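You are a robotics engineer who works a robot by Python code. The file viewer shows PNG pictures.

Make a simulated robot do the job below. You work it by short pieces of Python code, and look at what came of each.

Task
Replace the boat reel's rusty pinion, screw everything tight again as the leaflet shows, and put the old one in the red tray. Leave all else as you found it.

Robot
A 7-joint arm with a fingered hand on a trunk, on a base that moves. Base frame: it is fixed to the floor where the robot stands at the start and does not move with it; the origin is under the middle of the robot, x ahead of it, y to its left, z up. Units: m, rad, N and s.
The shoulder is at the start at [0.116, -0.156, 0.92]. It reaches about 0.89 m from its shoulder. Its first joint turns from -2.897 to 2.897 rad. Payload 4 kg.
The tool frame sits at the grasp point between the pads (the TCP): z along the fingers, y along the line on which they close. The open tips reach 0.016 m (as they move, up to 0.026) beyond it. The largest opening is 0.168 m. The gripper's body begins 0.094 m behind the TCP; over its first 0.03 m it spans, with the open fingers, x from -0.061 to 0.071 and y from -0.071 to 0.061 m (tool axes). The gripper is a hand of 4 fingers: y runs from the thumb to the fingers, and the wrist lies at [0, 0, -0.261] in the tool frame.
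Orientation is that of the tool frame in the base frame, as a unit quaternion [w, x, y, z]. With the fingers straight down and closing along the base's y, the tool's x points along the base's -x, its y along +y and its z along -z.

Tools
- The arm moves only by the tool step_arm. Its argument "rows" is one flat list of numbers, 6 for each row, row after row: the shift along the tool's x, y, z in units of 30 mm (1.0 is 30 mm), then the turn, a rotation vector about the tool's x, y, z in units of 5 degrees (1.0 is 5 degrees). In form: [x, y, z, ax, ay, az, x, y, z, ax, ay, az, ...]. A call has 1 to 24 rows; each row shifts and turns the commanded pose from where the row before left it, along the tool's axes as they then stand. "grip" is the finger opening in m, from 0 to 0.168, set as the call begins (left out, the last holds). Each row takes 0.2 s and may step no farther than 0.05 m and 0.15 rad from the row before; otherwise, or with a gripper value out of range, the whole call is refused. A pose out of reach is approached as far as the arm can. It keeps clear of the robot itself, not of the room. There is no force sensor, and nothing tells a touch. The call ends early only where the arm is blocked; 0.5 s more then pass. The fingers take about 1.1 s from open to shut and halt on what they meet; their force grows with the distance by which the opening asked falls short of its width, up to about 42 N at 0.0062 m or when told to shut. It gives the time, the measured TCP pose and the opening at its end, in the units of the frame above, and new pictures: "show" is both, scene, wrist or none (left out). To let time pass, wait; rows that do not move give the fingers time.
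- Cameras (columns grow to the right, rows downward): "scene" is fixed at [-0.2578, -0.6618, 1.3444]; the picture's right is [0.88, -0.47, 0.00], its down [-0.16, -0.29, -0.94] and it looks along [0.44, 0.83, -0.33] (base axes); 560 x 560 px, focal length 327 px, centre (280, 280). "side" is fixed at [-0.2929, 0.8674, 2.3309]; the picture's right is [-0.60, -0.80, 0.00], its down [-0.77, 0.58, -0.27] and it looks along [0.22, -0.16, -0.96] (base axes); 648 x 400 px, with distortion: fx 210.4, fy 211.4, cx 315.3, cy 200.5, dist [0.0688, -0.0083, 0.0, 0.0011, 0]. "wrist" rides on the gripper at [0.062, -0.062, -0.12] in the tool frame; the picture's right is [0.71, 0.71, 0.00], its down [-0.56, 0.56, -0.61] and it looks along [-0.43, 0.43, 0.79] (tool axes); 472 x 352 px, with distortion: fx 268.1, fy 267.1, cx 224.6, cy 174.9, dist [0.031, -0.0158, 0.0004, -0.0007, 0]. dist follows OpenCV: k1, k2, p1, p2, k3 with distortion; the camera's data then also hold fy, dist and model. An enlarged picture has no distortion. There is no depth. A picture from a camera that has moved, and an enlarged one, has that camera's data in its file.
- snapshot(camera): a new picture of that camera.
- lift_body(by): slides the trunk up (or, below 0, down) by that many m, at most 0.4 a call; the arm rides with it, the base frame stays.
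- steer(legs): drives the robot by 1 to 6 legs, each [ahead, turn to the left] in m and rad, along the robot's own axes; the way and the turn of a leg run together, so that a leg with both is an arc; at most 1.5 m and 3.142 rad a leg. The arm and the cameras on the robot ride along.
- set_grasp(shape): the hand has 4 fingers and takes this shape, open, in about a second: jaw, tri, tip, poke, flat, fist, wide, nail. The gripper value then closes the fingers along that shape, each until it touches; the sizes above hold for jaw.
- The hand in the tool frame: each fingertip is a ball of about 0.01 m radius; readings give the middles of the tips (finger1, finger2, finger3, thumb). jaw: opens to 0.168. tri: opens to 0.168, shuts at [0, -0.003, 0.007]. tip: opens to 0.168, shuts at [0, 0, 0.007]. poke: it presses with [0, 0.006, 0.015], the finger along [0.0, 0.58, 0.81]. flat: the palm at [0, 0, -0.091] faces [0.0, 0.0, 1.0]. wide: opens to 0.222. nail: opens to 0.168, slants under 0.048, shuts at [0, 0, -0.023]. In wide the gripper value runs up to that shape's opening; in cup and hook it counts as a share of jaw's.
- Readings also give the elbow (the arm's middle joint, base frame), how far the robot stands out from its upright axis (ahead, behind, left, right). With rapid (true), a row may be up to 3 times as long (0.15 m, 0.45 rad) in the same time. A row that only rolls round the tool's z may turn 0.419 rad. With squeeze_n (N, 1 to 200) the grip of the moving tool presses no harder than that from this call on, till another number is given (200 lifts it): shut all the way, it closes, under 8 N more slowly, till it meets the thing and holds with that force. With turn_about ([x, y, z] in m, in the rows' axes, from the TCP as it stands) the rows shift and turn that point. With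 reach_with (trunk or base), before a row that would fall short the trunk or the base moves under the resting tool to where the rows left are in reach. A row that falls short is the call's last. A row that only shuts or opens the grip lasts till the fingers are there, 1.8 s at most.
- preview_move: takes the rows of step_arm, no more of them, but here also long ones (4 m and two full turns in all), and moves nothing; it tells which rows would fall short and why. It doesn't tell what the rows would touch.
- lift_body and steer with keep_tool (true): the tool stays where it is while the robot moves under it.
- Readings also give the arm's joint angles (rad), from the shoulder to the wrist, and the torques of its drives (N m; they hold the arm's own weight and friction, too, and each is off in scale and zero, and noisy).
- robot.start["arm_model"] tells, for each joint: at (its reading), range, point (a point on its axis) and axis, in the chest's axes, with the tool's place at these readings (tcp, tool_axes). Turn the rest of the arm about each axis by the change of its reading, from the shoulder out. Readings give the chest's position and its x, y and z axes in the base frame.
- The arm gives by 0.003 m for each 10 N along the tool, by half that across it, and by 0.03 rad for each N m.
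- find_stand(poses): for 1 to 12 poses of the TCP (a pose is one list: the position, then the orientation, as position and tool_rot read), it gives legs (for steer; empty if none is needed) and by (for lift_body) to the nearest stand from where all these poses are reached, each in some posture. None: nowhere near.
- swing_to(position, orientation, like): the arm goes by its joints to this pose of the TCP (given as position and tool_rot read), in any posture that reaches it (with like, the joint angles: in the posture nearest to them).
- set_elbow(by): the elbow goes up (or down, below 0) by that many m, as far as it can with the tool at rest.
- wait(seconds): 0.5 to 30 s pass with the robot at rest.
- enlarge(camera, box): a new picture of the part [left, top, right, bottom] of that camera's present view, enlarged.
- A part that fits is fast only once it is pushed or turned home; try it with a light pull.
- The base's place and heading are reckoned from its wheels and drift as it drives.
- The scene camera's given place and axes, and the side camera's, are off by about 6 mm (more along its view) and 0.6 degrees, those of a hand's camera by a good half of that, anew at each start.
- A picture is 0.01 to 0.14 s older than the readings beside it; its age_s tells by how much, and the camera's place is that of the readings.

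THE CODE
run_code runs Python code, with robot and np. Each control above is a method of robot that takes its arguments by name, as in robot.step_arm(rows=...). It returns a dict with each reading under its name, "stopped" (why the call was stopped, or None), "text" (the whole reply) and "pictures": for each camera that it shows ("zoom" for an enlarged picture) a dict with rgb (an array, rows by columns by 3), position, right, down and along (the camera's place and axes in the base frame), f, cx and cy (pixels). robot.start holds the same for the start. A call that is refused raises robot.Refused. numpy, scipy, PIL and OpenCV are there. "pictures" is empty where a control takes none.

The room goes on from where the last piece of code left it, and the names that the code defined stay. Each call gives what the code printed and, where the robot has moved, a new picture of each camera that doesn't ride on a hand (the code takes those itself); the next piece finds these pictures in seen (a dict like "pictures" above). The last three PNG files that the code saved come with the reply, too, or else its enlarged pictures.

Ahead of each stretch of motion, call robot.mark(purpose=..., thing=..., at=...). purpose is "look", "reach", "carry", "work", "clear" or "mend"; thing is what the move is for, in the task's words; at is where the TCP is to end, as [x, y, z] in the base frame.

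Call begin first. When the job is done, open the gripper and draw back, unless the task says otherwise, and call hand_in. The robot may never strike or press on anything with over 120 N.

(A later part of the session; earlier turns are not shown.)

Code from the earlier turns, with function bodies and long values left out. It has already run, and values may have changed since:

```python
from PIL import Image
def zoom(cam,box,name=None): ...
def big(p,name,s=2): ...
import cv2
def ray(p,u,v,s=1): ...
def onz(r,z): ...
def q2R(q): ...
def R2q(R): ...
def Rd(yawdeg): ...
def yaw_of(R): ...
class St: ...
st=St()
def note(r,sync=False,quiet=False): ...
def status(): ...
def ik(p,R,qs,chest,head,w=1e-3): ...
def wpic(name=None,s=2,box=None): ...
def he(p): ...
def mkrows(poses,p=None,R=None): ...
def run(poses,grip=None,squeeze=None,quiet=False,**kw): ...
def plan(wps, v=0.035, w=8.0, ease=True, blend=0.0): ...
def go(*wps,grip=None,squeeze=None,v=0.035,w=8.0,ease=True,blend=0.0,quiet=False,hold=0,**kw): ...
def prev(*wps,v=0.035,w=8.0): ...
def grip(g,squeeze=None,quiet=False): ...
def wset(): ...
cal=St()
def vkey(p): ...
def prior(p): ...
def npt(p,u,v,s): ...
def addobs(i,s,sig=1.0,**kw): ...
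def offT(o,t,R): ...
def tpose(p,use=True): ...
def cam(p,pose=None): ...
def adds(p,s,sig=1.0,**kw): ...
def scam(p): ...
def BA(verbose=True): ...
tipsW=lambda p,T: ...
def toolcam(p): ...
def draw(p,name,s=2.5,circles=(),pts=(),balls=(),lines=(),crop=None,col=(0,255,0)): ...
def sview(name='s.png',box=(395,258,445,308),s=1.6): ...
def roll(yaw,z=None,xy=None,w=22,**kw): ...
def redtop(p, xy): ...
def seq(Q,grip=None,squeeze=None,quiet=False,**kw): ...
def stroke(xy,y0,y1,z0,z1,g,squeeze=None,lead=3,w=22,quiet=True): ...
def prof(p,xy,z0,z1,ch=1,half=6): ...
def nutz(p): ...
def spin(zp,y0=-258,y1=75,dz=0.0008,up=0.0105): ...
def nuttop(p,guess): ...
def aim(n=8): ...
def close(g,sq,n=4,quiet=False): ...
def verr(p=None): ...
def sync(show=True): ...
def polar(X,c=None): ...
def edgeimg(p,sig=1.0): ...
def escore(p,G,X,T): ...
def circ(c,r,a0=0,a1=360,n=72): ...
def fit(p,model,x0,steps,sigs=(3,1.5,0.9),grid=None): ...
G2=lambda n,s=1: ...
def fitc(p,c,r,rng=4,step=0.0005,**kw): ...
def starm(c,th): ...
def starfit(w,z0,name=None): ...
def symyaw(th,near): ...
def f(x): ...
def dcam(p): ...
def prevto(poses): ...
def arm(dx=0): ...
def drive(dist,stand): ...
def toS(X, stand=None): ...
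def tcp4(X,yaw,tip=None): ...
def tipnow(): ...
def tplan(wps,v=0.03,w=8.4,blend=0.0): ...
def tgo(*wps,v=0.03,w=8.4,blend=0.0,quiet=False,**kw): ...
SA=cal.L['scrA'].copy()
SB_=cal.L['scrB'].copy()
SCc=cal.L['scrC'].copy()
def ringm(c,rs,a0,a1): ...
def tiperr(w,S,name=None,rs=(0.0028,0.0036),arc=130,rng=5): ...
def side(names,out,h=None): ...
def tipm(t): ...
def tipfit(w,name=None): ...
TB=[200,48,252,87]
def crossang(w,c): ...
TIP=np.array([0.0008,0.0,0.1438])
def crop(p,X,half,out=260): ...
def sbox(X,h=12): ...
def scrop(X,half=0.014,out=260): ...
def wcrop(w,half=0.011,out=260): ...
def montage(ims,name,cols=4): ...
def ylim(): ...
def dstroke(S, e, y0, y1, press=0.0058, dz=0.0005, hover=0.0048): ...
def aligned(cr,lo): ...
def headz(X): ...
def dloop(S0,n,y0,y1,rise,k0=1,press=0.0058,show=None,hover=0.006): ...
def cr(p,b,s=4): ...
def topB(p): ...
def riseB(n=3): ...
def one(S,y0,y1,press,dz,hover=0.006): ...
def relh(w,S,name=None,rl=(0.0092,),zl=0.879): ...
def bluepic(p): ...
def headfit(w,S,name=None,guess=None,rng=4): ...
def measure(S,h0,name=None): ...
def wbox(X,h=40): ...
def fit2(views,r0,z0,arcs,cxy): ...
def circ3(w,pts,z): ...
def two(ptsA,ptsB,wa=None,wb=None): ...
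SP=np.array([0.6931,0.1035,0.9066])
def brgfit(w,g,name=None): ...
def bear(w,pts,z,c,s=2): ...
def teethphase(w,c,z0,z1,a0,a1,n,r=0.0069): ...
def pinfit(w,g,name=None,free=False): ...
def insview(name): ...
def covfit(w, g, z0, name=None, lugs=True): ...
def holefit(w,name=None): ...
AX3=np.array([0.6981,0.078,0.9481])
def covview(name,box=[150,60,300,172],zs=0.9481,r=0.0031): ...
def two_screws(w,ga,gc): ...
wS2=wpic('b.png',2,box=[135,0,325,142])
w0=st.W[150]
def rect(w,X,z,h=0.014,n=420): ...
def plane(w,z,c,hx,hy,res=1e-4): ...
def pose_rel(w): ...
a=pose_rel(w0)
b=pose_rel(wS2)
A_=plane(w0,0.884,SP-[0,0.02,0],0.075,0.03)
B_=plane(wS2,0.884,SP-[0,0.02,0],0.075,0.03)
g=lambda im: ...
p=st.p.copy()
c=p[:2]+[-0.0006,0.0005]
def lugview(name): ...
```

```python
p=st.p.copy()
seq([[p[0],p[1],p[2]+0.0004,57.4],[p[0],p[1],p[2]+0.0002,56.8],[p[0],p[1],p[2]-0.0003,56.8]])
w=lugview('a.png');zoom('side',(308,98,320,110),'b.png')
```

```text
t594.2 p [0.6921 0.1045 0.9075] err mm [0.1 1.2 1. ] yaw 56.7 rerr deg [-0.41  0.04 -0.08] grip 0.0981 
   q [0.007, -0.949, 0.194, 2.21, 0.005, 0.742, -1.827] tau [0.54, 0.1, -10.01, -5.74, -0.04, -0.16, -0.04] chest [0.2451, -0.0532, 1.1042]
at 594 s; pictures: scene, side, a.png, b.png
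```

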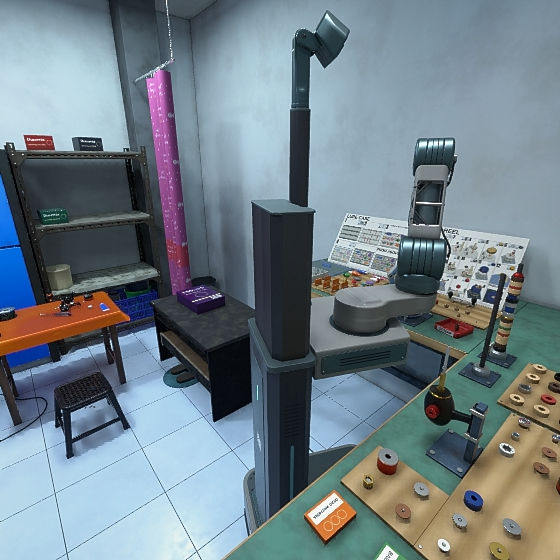

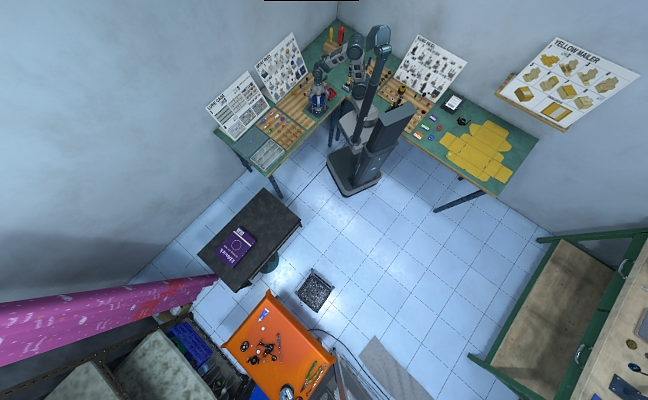

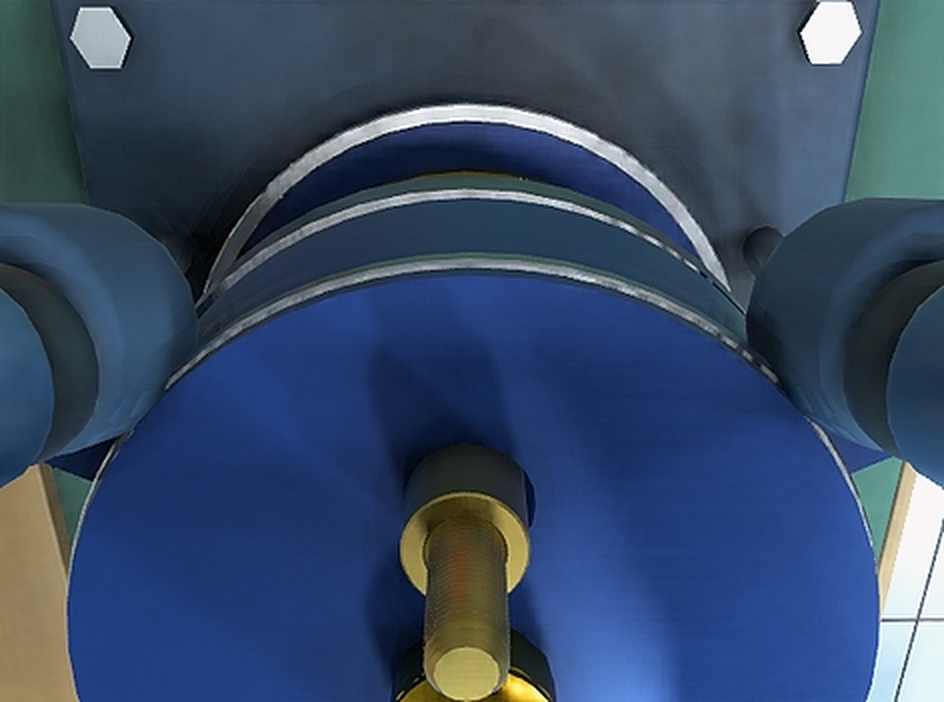

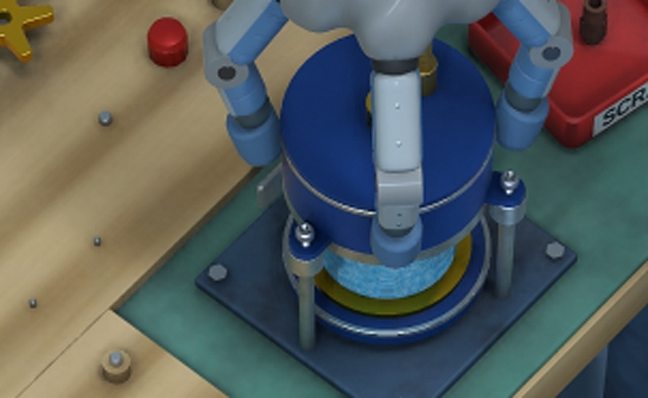

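```python
wref=st.W[w['id']-1]
def relshaft(w):
    p=toolcam(w);t,R=tpose(w);z=(R.T@(AX3-t))[2]
    q=cam(w);sh,_=fit(q,lambda y:ringm([y[0],y[1],0.9481],(0.0031,),0,360),AX3[:2],[3e-4,3e-4],grid=G2(7),sigs=(2,1.5,1))
    return sh-t[:2],t[2]
print(relshaft(wref),relshaft(w))
p=st.p.copy()
seq([[p[0]+0.0006,p[1]-0.0006,p[2],56.8],[p[0]+0.0006,p[1]-0.0006,p[2]-0.0008,56.8]])
w=lugview('a.png');print(relshaft(w))
```

```text
(array([ 0.0048, -0.0246]), np.float64(0.9070377520102193)) (array([ 0.0055, -0.0253]), np.float64(0.9072700951195235))
t595.1 p [0.6919 0.1031 0.9079] err mm [-0.7  0.4  2.2] yaw 56.7 rerr deg [-0.26 -0.01 -0.08] grip 0.0981 
   q [0.009, -0.949, 0.194, 2.21, 0.005, 0.742, -1.829] tau [0.55, 0.32, -9.8, -5.73, -0.02, -0.01, -0.02] chest [0.2451, -0.0532, 1.1042]
(array([ 0.0053, -0.0244]), np.float64(0.9072846444643463))
at 595 s; pictures: scene, side, a.png
```

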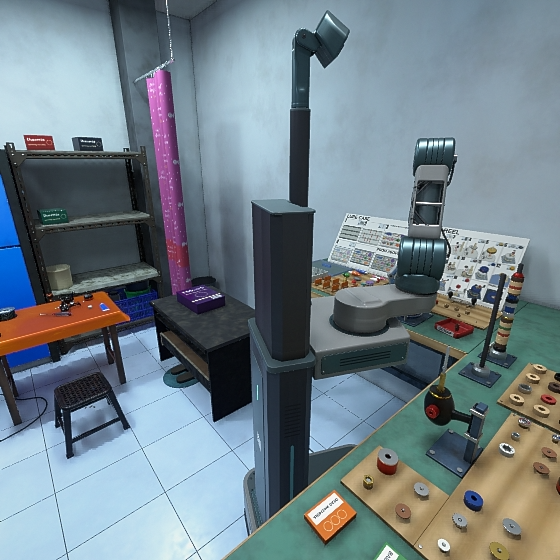

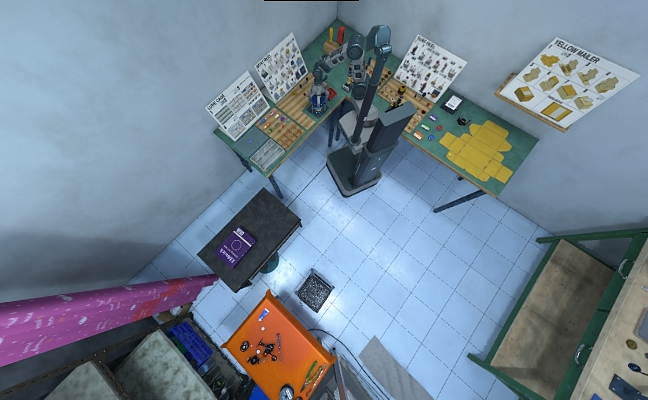

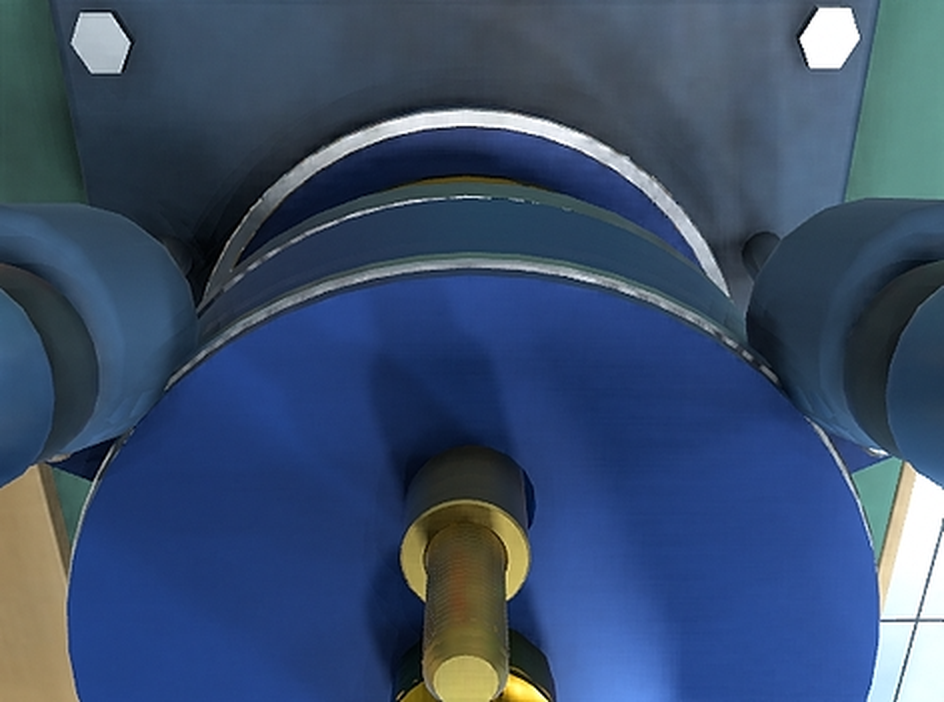

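```python
p=st.p.copy()
seq([[p[0]+0.0007,p[1]+0.0002,p[2],56.8],[p[0]+0.0007,p[1]+0.0002,p[2]-0.001,56.8]])
w=lugview('a.png');print(relshaft(w))
robot.mark(purpose='clear',thing='side cover',at=[0.693,0.104,0.975])
seq([np.r_[st.p,st.yaw]]*2,grip=0.125)
p=st.p.copy();go((p[0],p[1],0.975,57),v=0.02)
wS3=wpic(box=[135,0,325,142]);b=pose_rel(wS3);print('shift',np.round((b[0]-a[0])*1e3,2),np.round((b[1]-a[1])*1e3,2))
montage([rect(w,S,0.879) for w in (w0,wS3) for S in (SCc,SA)],'b.png',cols=2)
zoom('side',(308,98,320,110),'c.png')
```

```text
t595.6 p [0.6909 0.1041 0.9074] err mm [-2.4  1.2  2.7] yaw 56.7 rerr deg [-0.26 -0.01 -0.08] grip 0.0976 
   q [0.007, -0.948, 0.197, 2.208, 0.005, 0.742, -1.829] tau [-0.31, 0.23, -9.48, -5.77, 0.02, -0.24, 0.05] chest [0.2448, -0.0533, 1.1043]
(array([ 0.0051, -0.0246]), np.float64(0.9069630084383117))
t597.0 p [0.6921 0.105  0.905 ] err mm [-1.2  2.1  0.3] yaw 56.7 rerr deg [-0.26 -0.01 -0.08] grip 0.1251 
   q [0.007, -0.949, 0.199, 2.208, 0.005, 0.738, -1.827] tau [0.68, -0.03, -10.1, -5.72, 0.07, -0.02, 0.05] chest [0.2451, -0.0532, 1.1042]
t598.4 p [0.6931 0.1047 0.978 ] err mm [-0.2  1.8  3. ] yaw 56.7 rerr deg [-0.26 -0.01 -0.28] grip 0.1251 
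   q [0.0, -0.941, 0.038, 2.112, 0.009, 0.993, -1.833] tau [0.33, 0.37, -8.79, -6.62, -0.05, 0.09, 0.08] chest [0.245, -0.0532, 1.1042]
shaft [0.6982 0.0792] cover-shaft [-5.67 25.45] cap-shaft [-5.83 26.87]
shift [-0.55  0.52] [-0.51  0.55]
at 598 s; pictures: scene, side, a.png, b.png, c.png
```

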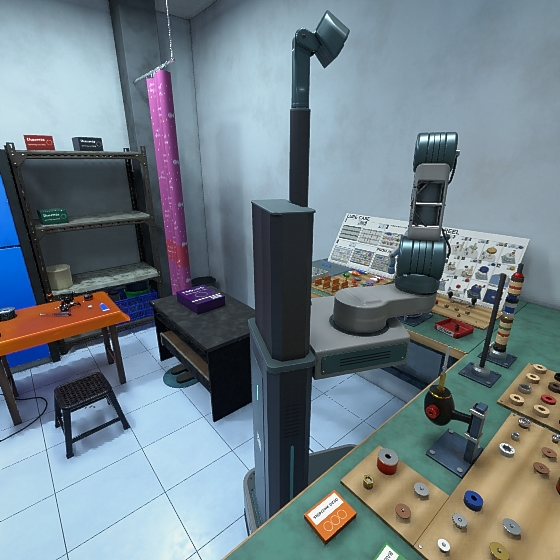

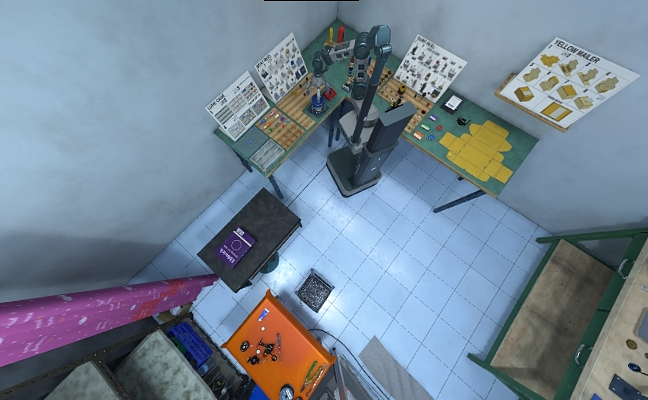

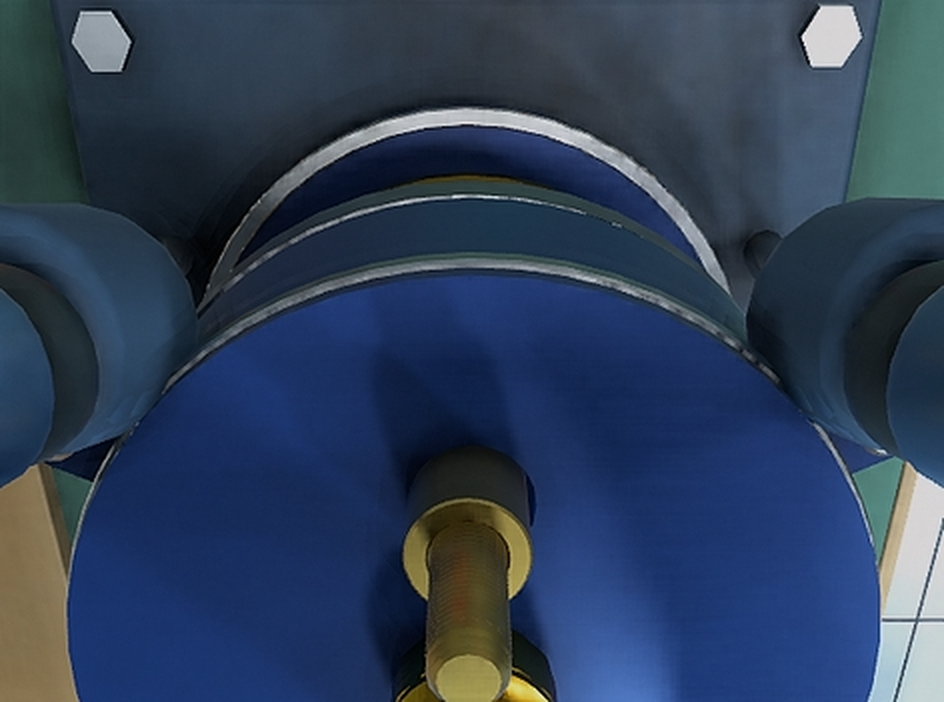

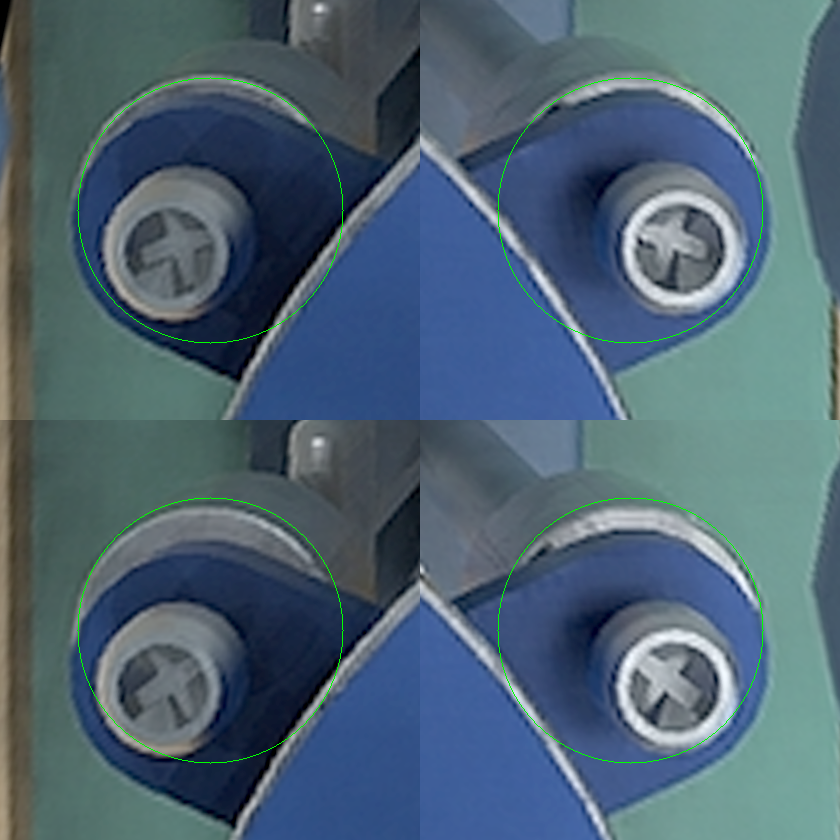

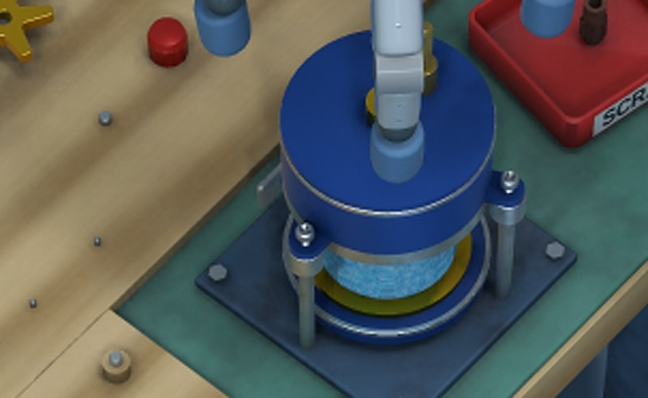

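```python
robot.mark(purpose='reach',thing='screwdriver',at=[1.098,-0.343,0.953])
go((0.735,0.06,1.0,-33),v=0.03,quiet=True)
w=wpic('a.png',2)
wBv=wpic('b.png',2,box=wbox(SB_,30))
p=cam(wBv);draw(p,'b.png',2,circles=[(np.r_[SB_[:2],0.879],0.0089),(np.r_[SB_[:2],0.8902],0.0036)])
```

```text
at 602 s; pictures: scene, side, a.png, b.png
```

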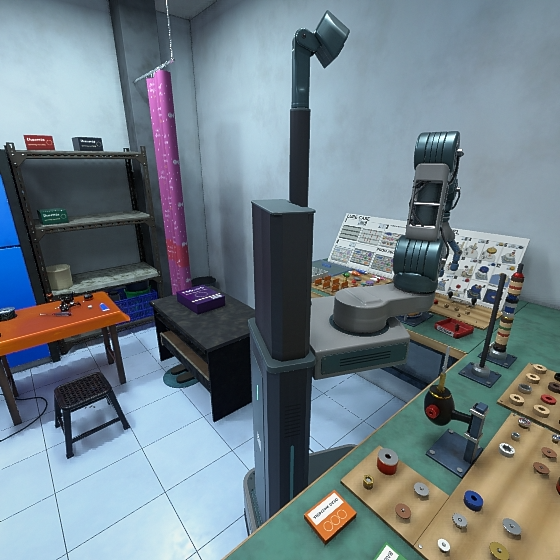

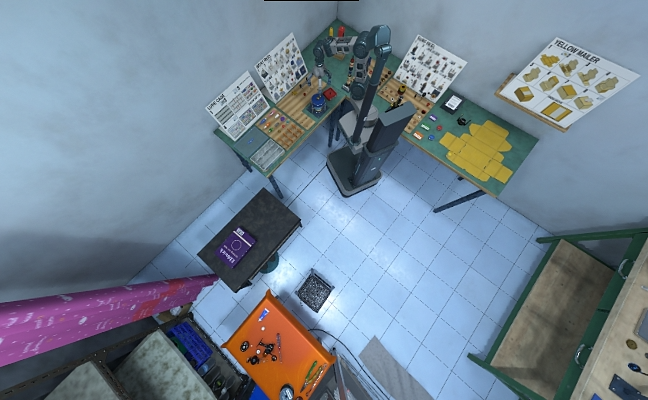

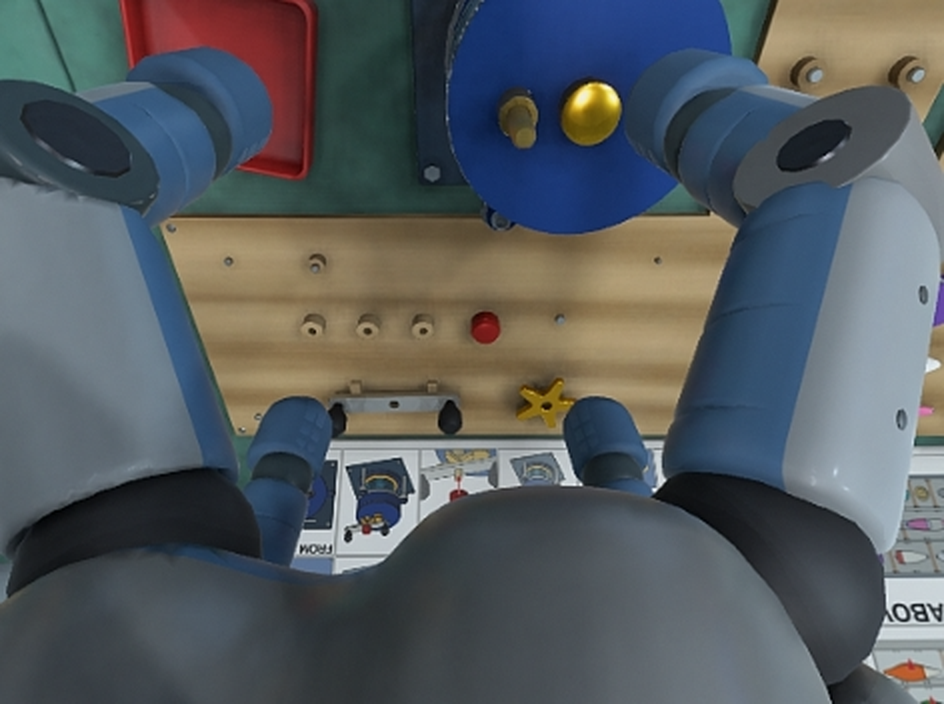

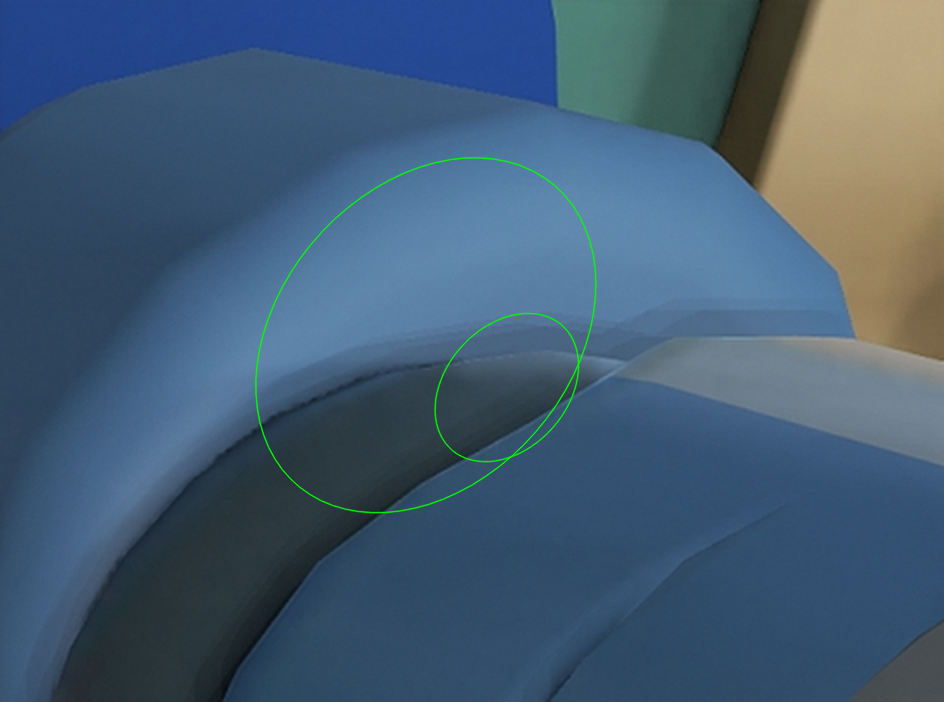

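```python
go((0.86,-0.12,1.03,-85),(0.916,-0.25,1.03,-111),grip=0.044,v=0.03)
drive(0.151,6);cal.off[6]=np.zeros(3);st.yaw=round(st.yaw,1)
w=wpic();draw(cam(w),'a.png',2,pts=[cal.L[k] for k in ('yhole','bc1','bc4','bc5','ytop')]);print(w['id'],st.yaw)
w2=wpic('b.png',2,box=[165,105,305,210])
```

```text
t605.0 p [ 0.9129 -0.2495  1.0305] err mm [-3.1  0.5  0.5] yaw -111.1 rerr deg [ 0.03  0.16 -0.1 ] grip 0.0442 
   q [0.154, -0.093, 0.628, 1.08, 0.017, 1.436, 0.086] tau [0.8, -0.31, -16.46, -6.61, 0.08, -0.09, -0.01] chest [0.2451, -0.0532, 1.1042]
yaw change 0.32 heading -0.202 [0.4007, -0.0843, -0.203] [0.4044, -0.0854, 1.1034] [0.9798, -0.2002, 0.0002]
aim - record mm [ 0.3 -1.  -0.4]
t606.8 p [ 1.0741 -0.2784  1.0319] err mm [-0.3  1.   0.4] yaw -110.8 rerr deg [-0.13  0.19  0.22] grip 0.0443 
   q [0.154, -0.093, 0.627, 1.08, 0.019, 1.436, 0.084] tau [0.62, 0.06, -16.38, -6.55, -0.09, -0.06, 0.04] chest [0.4044, -0.0854, 1.1034]
236 -111.0
at 607 s; pictures: scene, side, a.png, b.png
```

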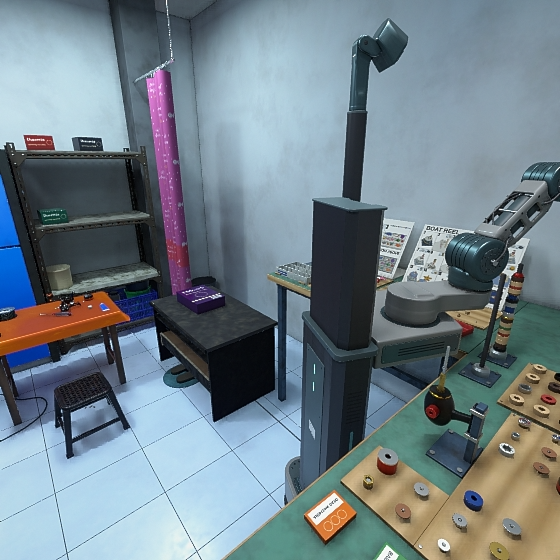

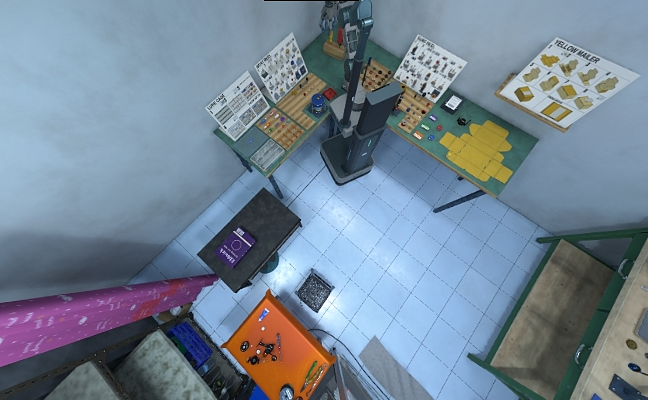

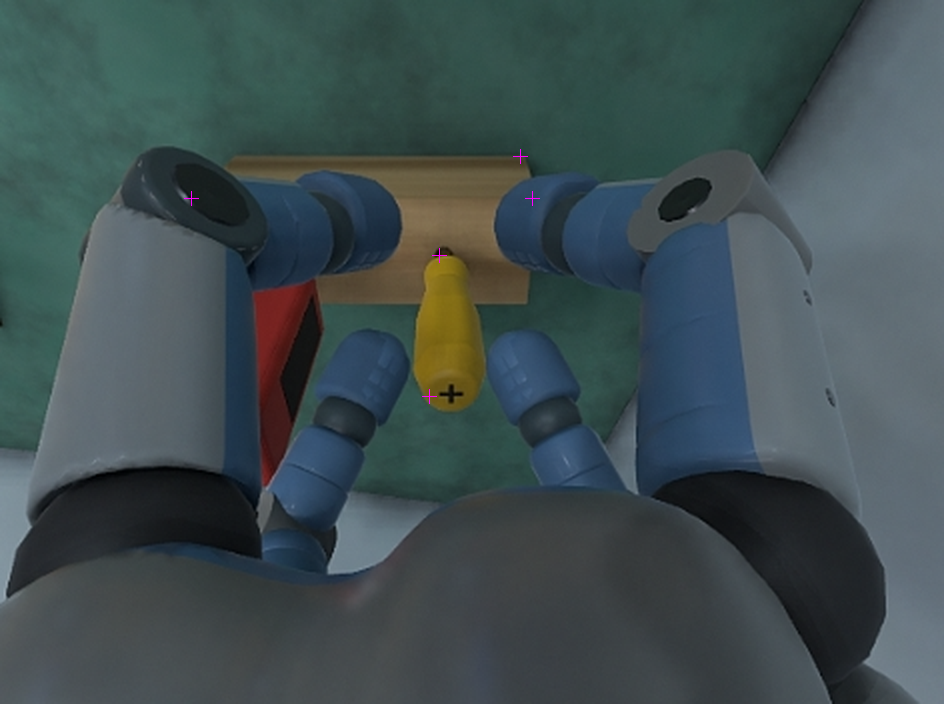

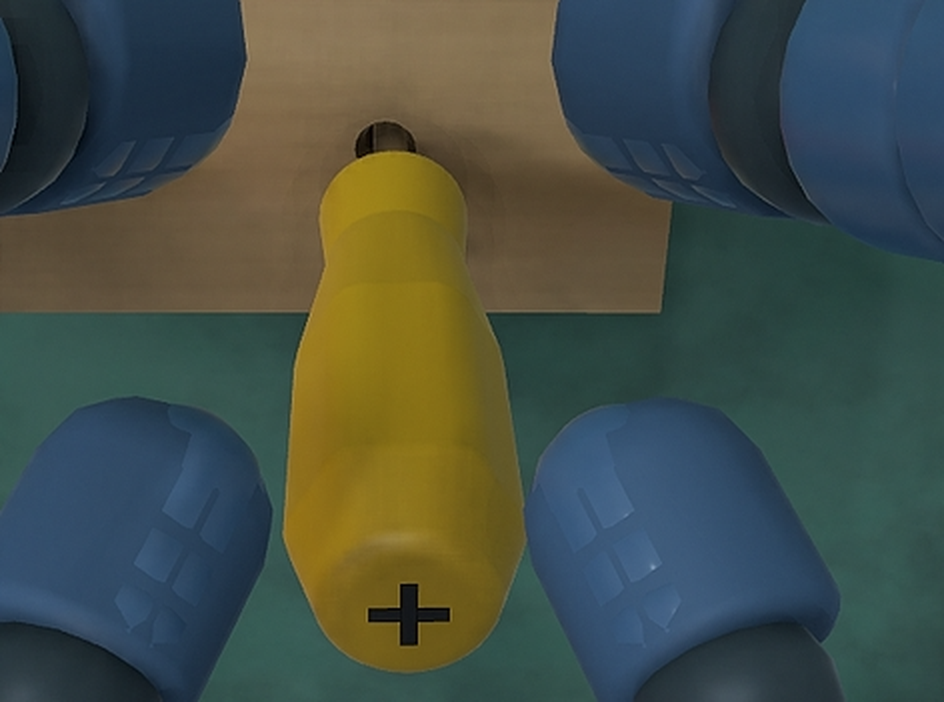

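```python
p=cam(w2);top=onz(ray(p,409,615,2),0.9977);hole=onz(ray(p,386,146,2),0.8713);print(top,hole)
mid=0.5*(top+hole)
print(prev((top[0],top[1],1.022,-111),(top[0],top[1],0.995,-111),(mid[0],mid[1],0.953,-111)))
go((top[0]-0.003,top[1]+0.008,1.026,-111),(top[0],top[1],1.015,-111),(top[0],top[1],0.995,-111),(0.6*top[0]+0.4*hole[0],0.6*top[1]+0.4*hole[1],0.97,-111),(0.3*top[0]+0.7*hole[0],0.3*top[1]+0.7*hole[1],0.953,-111),v=0.016)
w=wpic('a.png',2);p=cam(w);t,R=tpose(w);print(t)
draw(p,'a.png',2,pts=[hole,top,np.r_[t[:2],0.8713],np.r_[t[:2],0.9977]])
```

```text
[ 1.1006 -0.3365  0.9977] [ 1.098  -0.3406  0.8713]
every row is in reach
fingertips at the last pose, as now bent (base frame): [[1.11, -0.309, 0.946], [1.128, -0.349, 0.946], [1.088, -0.367, 0.946], [1.069, -0.327, 0.947]]
None
t609.7 p [ 1.0992 -0.3371  0.9528] err mm [ 0.5  2.2 -0.2] yaw -110.8 rerr deg [-0.13  0.19  0.22] grip 0.0443 
   q [0.136, 0.031, 0.895, 0.89, 0.012, 1.358, -0.017] tau [0.95, -0.27, -18.18, -7.3, 0.05, 0.11, 0.04] chest [0.4056, -0.0863, 1.1041]
[ 1.0988 -0.3386  0.9528]
at 610 s; pictures: scene, side, a.png
```

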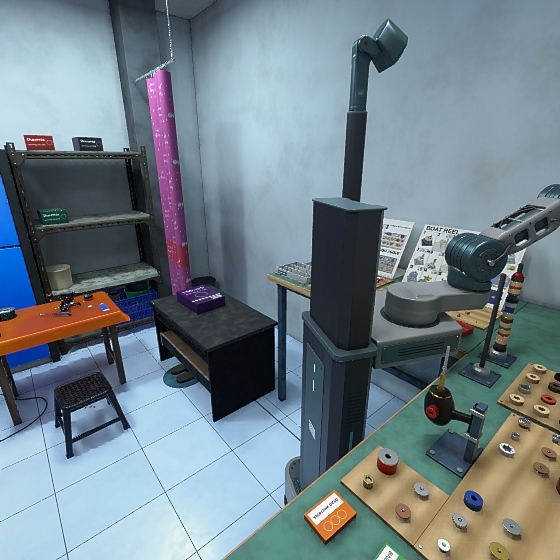

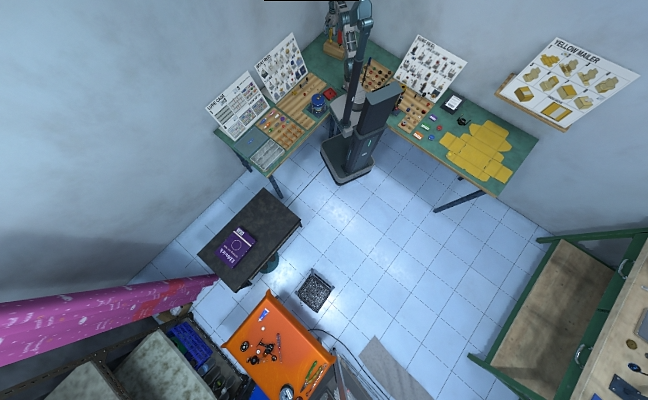

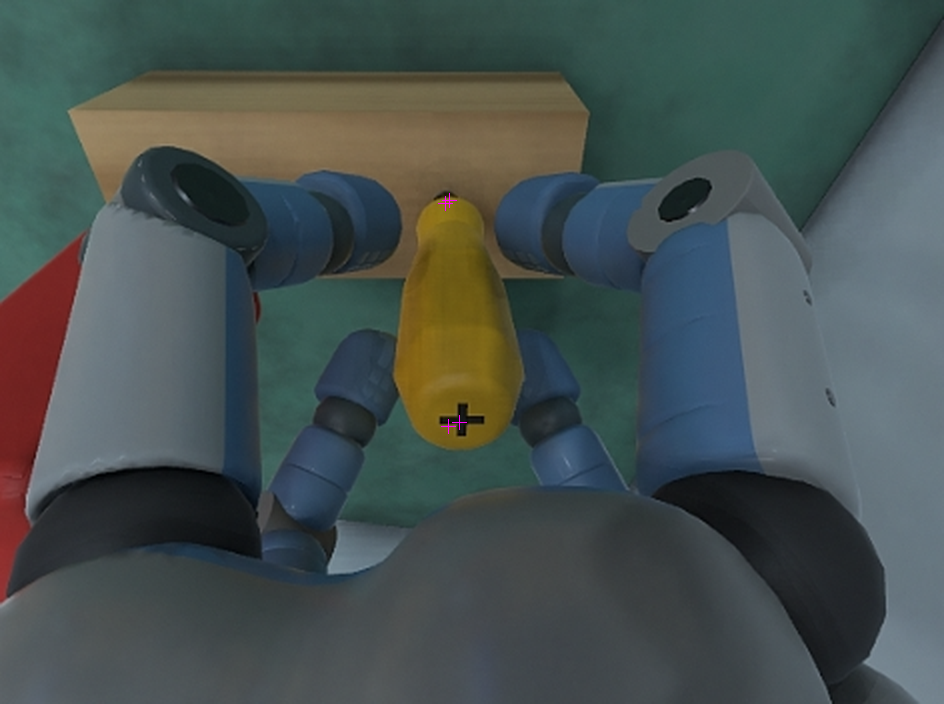

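```python
p=st.p.copy();c=p[:2]+[-0.0005,-0.0012]
seq([[c[0],c[1],p[2],-111]]*3,grip=0.0,squeeze=30)
wpic('a.png',2)
robot.mark(purpose='carry',thing='screwdriver (to the first cover screw)',at=[0.644,0.066,1.04])
go((c[0],c[1],1.0,-111),(c[0],c[1],1.025,-111),v=0.016)
w=wpic('b.png',2,box=TB)
```

```text
t610.8 p [ 1.0985 -0.3388  0.9535] err mm [0.3 1.7 0.5] yaw -110.8 rerr deg [-0.13  0.19  0.22] grip 0.0237 
   q [0.136, 0.031, 0.894, 0.892, 0.014, 1.358, -0.019] tau [0.32, 0.11, -18.53, -6.96, -0.09, -0.1, 0.09] chest [0.4055, -0.0863, 1.1041]
t612.5 p [ 1.0987 -0.3412  1.0247] err mm [ 0.5 -0.7 -0.3] yaw -110.8 rerr deg [-0.13  0.19  0.22] grip 0.0272 
   q [0.147, 0.026, 0.929, 0.578, -0.045, 1.635, 0.035] tau [0.97, -0.11, -19.07, -6.47, 0.08, -0.04, -0.02] chest [0.4057, -0.0862, 1.1041]
at 613 s; pictures: scene, side, a.png, b.png
```

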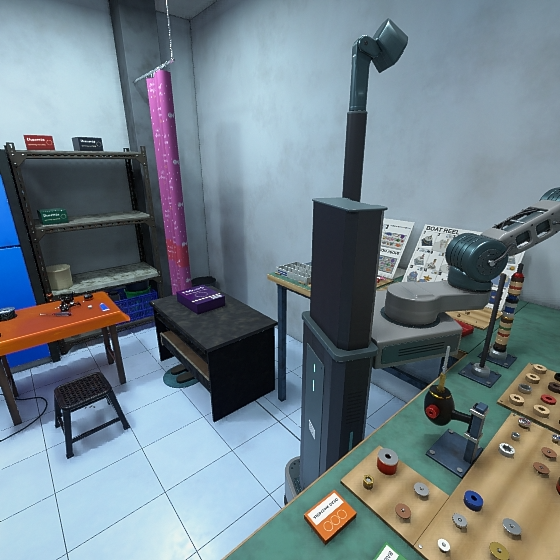

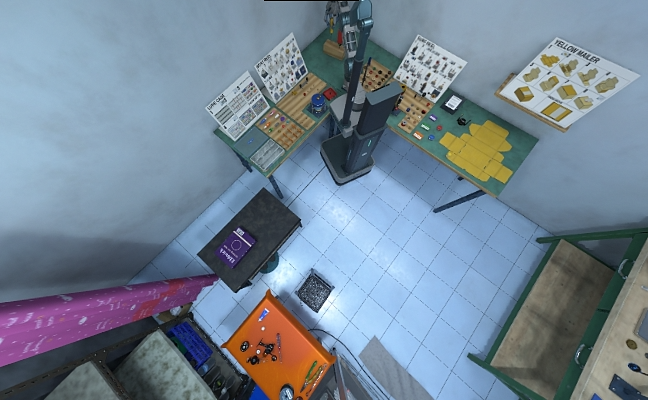

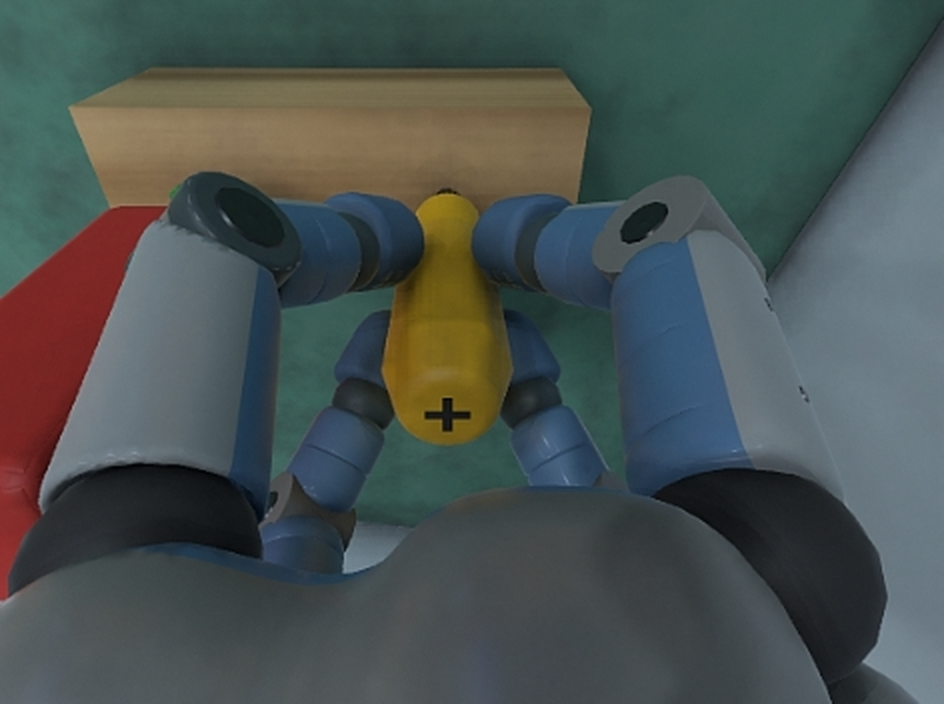

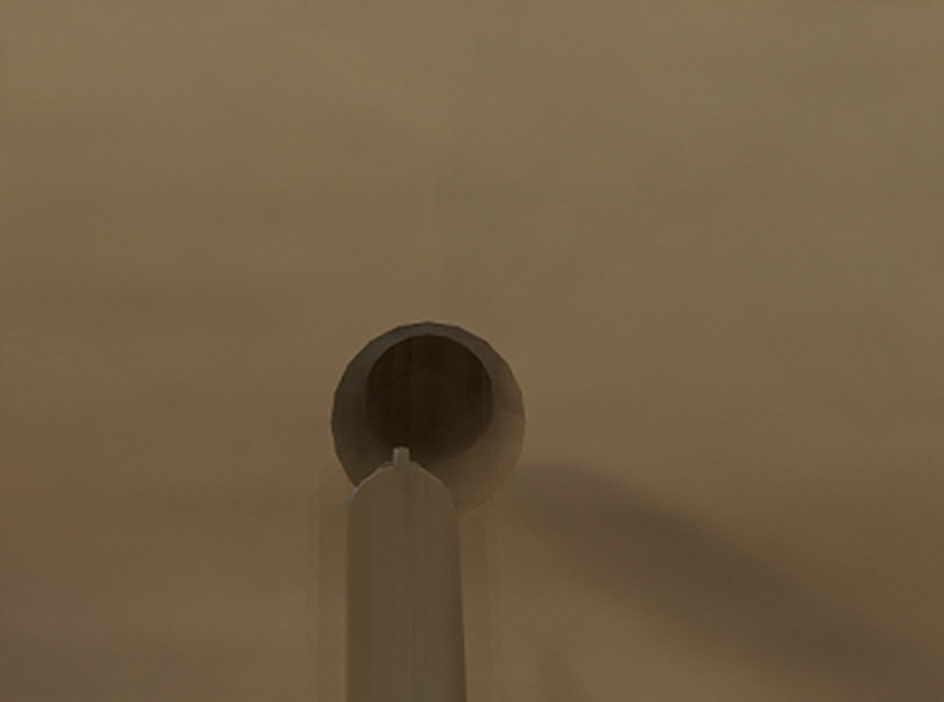

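```python
TIP[:]=[0.0003,-0.0025,0.1438]
tp,s=tipfit(w,'a.png');print(tp,s)
go((1.09,-0.322,1.036,-111),(1.068,-0.278,1.055,-111),v=0.025)
drive(-0.159,7);cal.off[7]=cal.off[5].copy();st.yaw=round(st.yaw,1)
if s>0.8: TIP[:]=tp
w=wpic(box=TB);print(tipfit(w,'b.png'))
```

```text
[-0.0008 -0.0021  0.1438] 0.6785759630513648
t614.0 p [ 1.0685 -0.2771  1.0565] err mm [0.5 0.9 1.5] yaw -110.9 rerr deg [-0.16  0.03  0.06] grip 0.0272 
   q [0.093, -0.017, 0.599, 1.044, 0.042, 1.499, 0.044] tau [0.67, 0.34, -16.07, -7.47, -0.07, 0.11, 0.07] chest [0.4056, -0.0864, 1.1044]
yaw change 0.06 heading -0.203 [0.2409, -0.0501, -0.202] [0.2428, -0.0534, 1.1041] [0.9797, -0.2003, -0.0001]
aim - record mm [-0.4  0.9 -0.7]
t616.0 p [ 0.9067 -0.2455  1.0559] err mm [ 0.4 -0.9  0.7] yaw -110.9 rerr deg [-0.13  0.19  0.13] grip 0.0272 
   q [0.093, -0.016, 0.6, 1.04, 0.04, 1.503, 0.047] tau [0.75, 0.15, -16.42, -6.98, 0.04, -0.02, 0.0] chest [0.2428, -0.0534, 1.1041]
(array([-0.0007, -0.0019,  0.1438]), np.float64(0.5997888954901672))
at 616 s; pictures: scene, side, a.png, b.png
```

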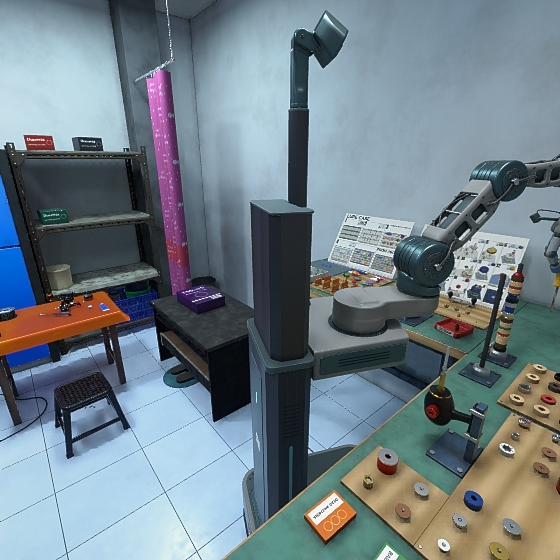

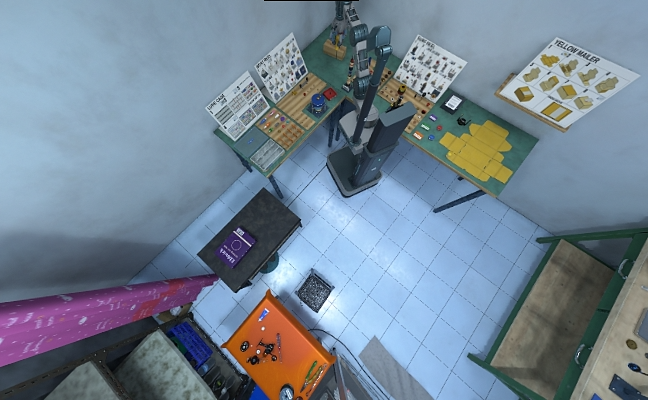

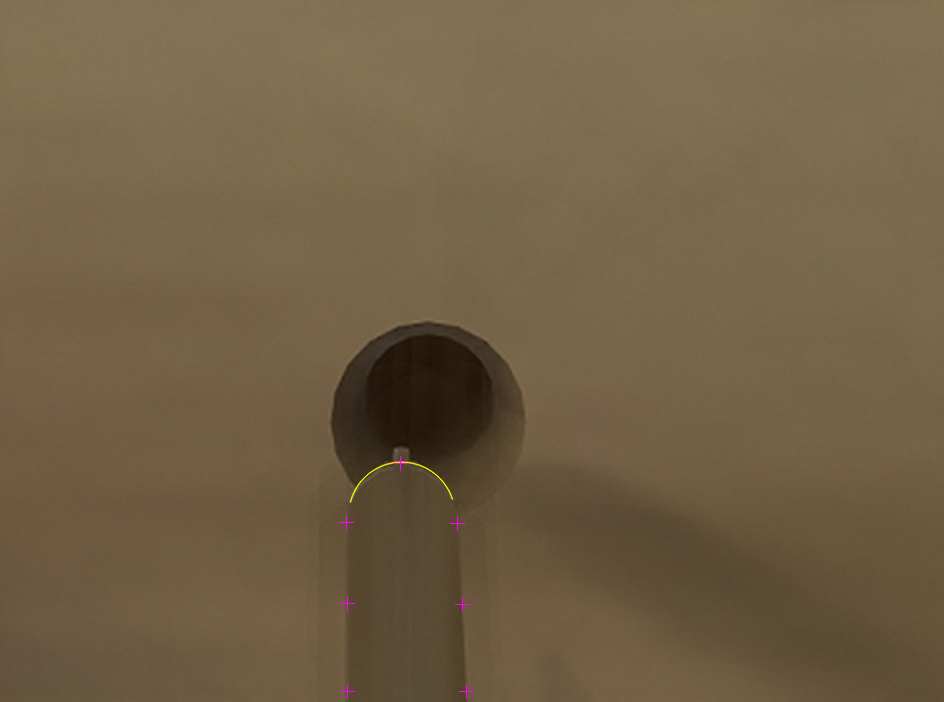

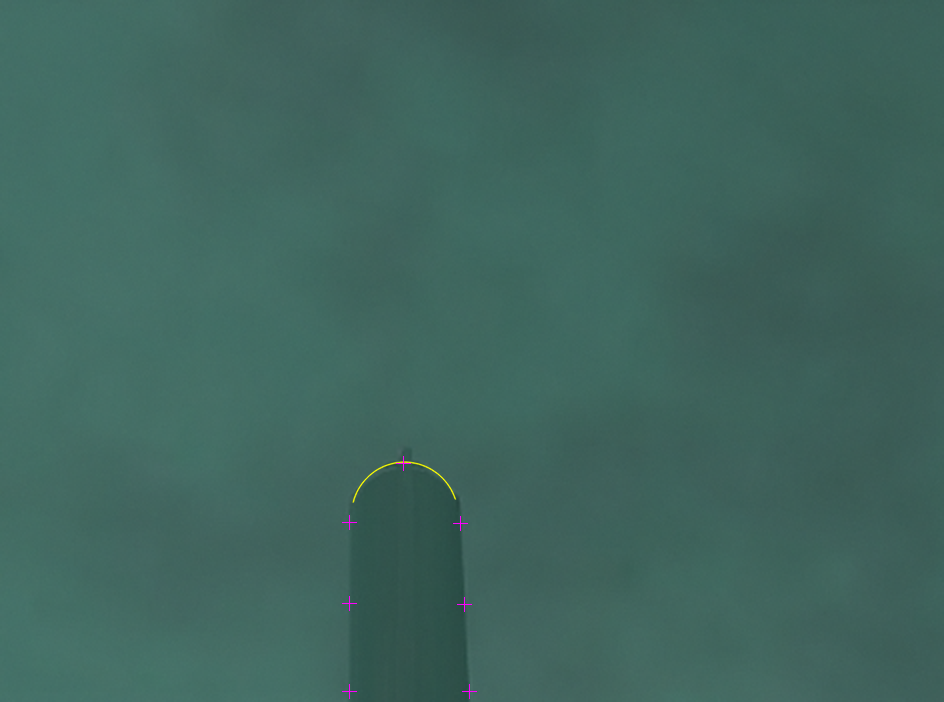

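```python
TIP[:]=[-0.0007,-0.0019,0.1438]
robot.mark(purpose='carry',thing='screwdriver (to the first cover screw)',at=[0.753,0.089,1.045])
go((0.86,-0.12,1.08,-60),(0.80,-0.01,1.08,-5),v=0.03,quiet=True)
w=wpic();t,R=tpose(w);tip=t+R@TIP
ps=scam(zoom('scene',sbox(tip)));draw(ps,'a.png',1.5,pts=[tip,tip+[0,0,0.01]])
draw(cam(w),'b.png',2,pts=[cal.L[k] for k in cal.L if k in('pegB','h1','h2','h3','bs1','pinCap','pegS','boltBR','shaft','bs2','pinNut')]);print(w['id'],tip);status()
```

```text
242 [ 0.7973 -0.0127  0.9358]
t619.7 p [ 0.7972 -0.0104  1.0796] err mm [-2.8 -0.4 -0.4] yaw -4.7 rerr deg [-0.11  0.12  0.3 ] grip 0.027 
   q [0.049, -0.529, 0.101, 1.663, -0.005, 1.377, -1.208] tau [0.76, 0.01, -10.91, -7.08, 0.12, -0.04, -0.03] chest [0.2427, -0.0533, 1.1041]
at 620 s; pictures: scene, side, a.png, b.png
```

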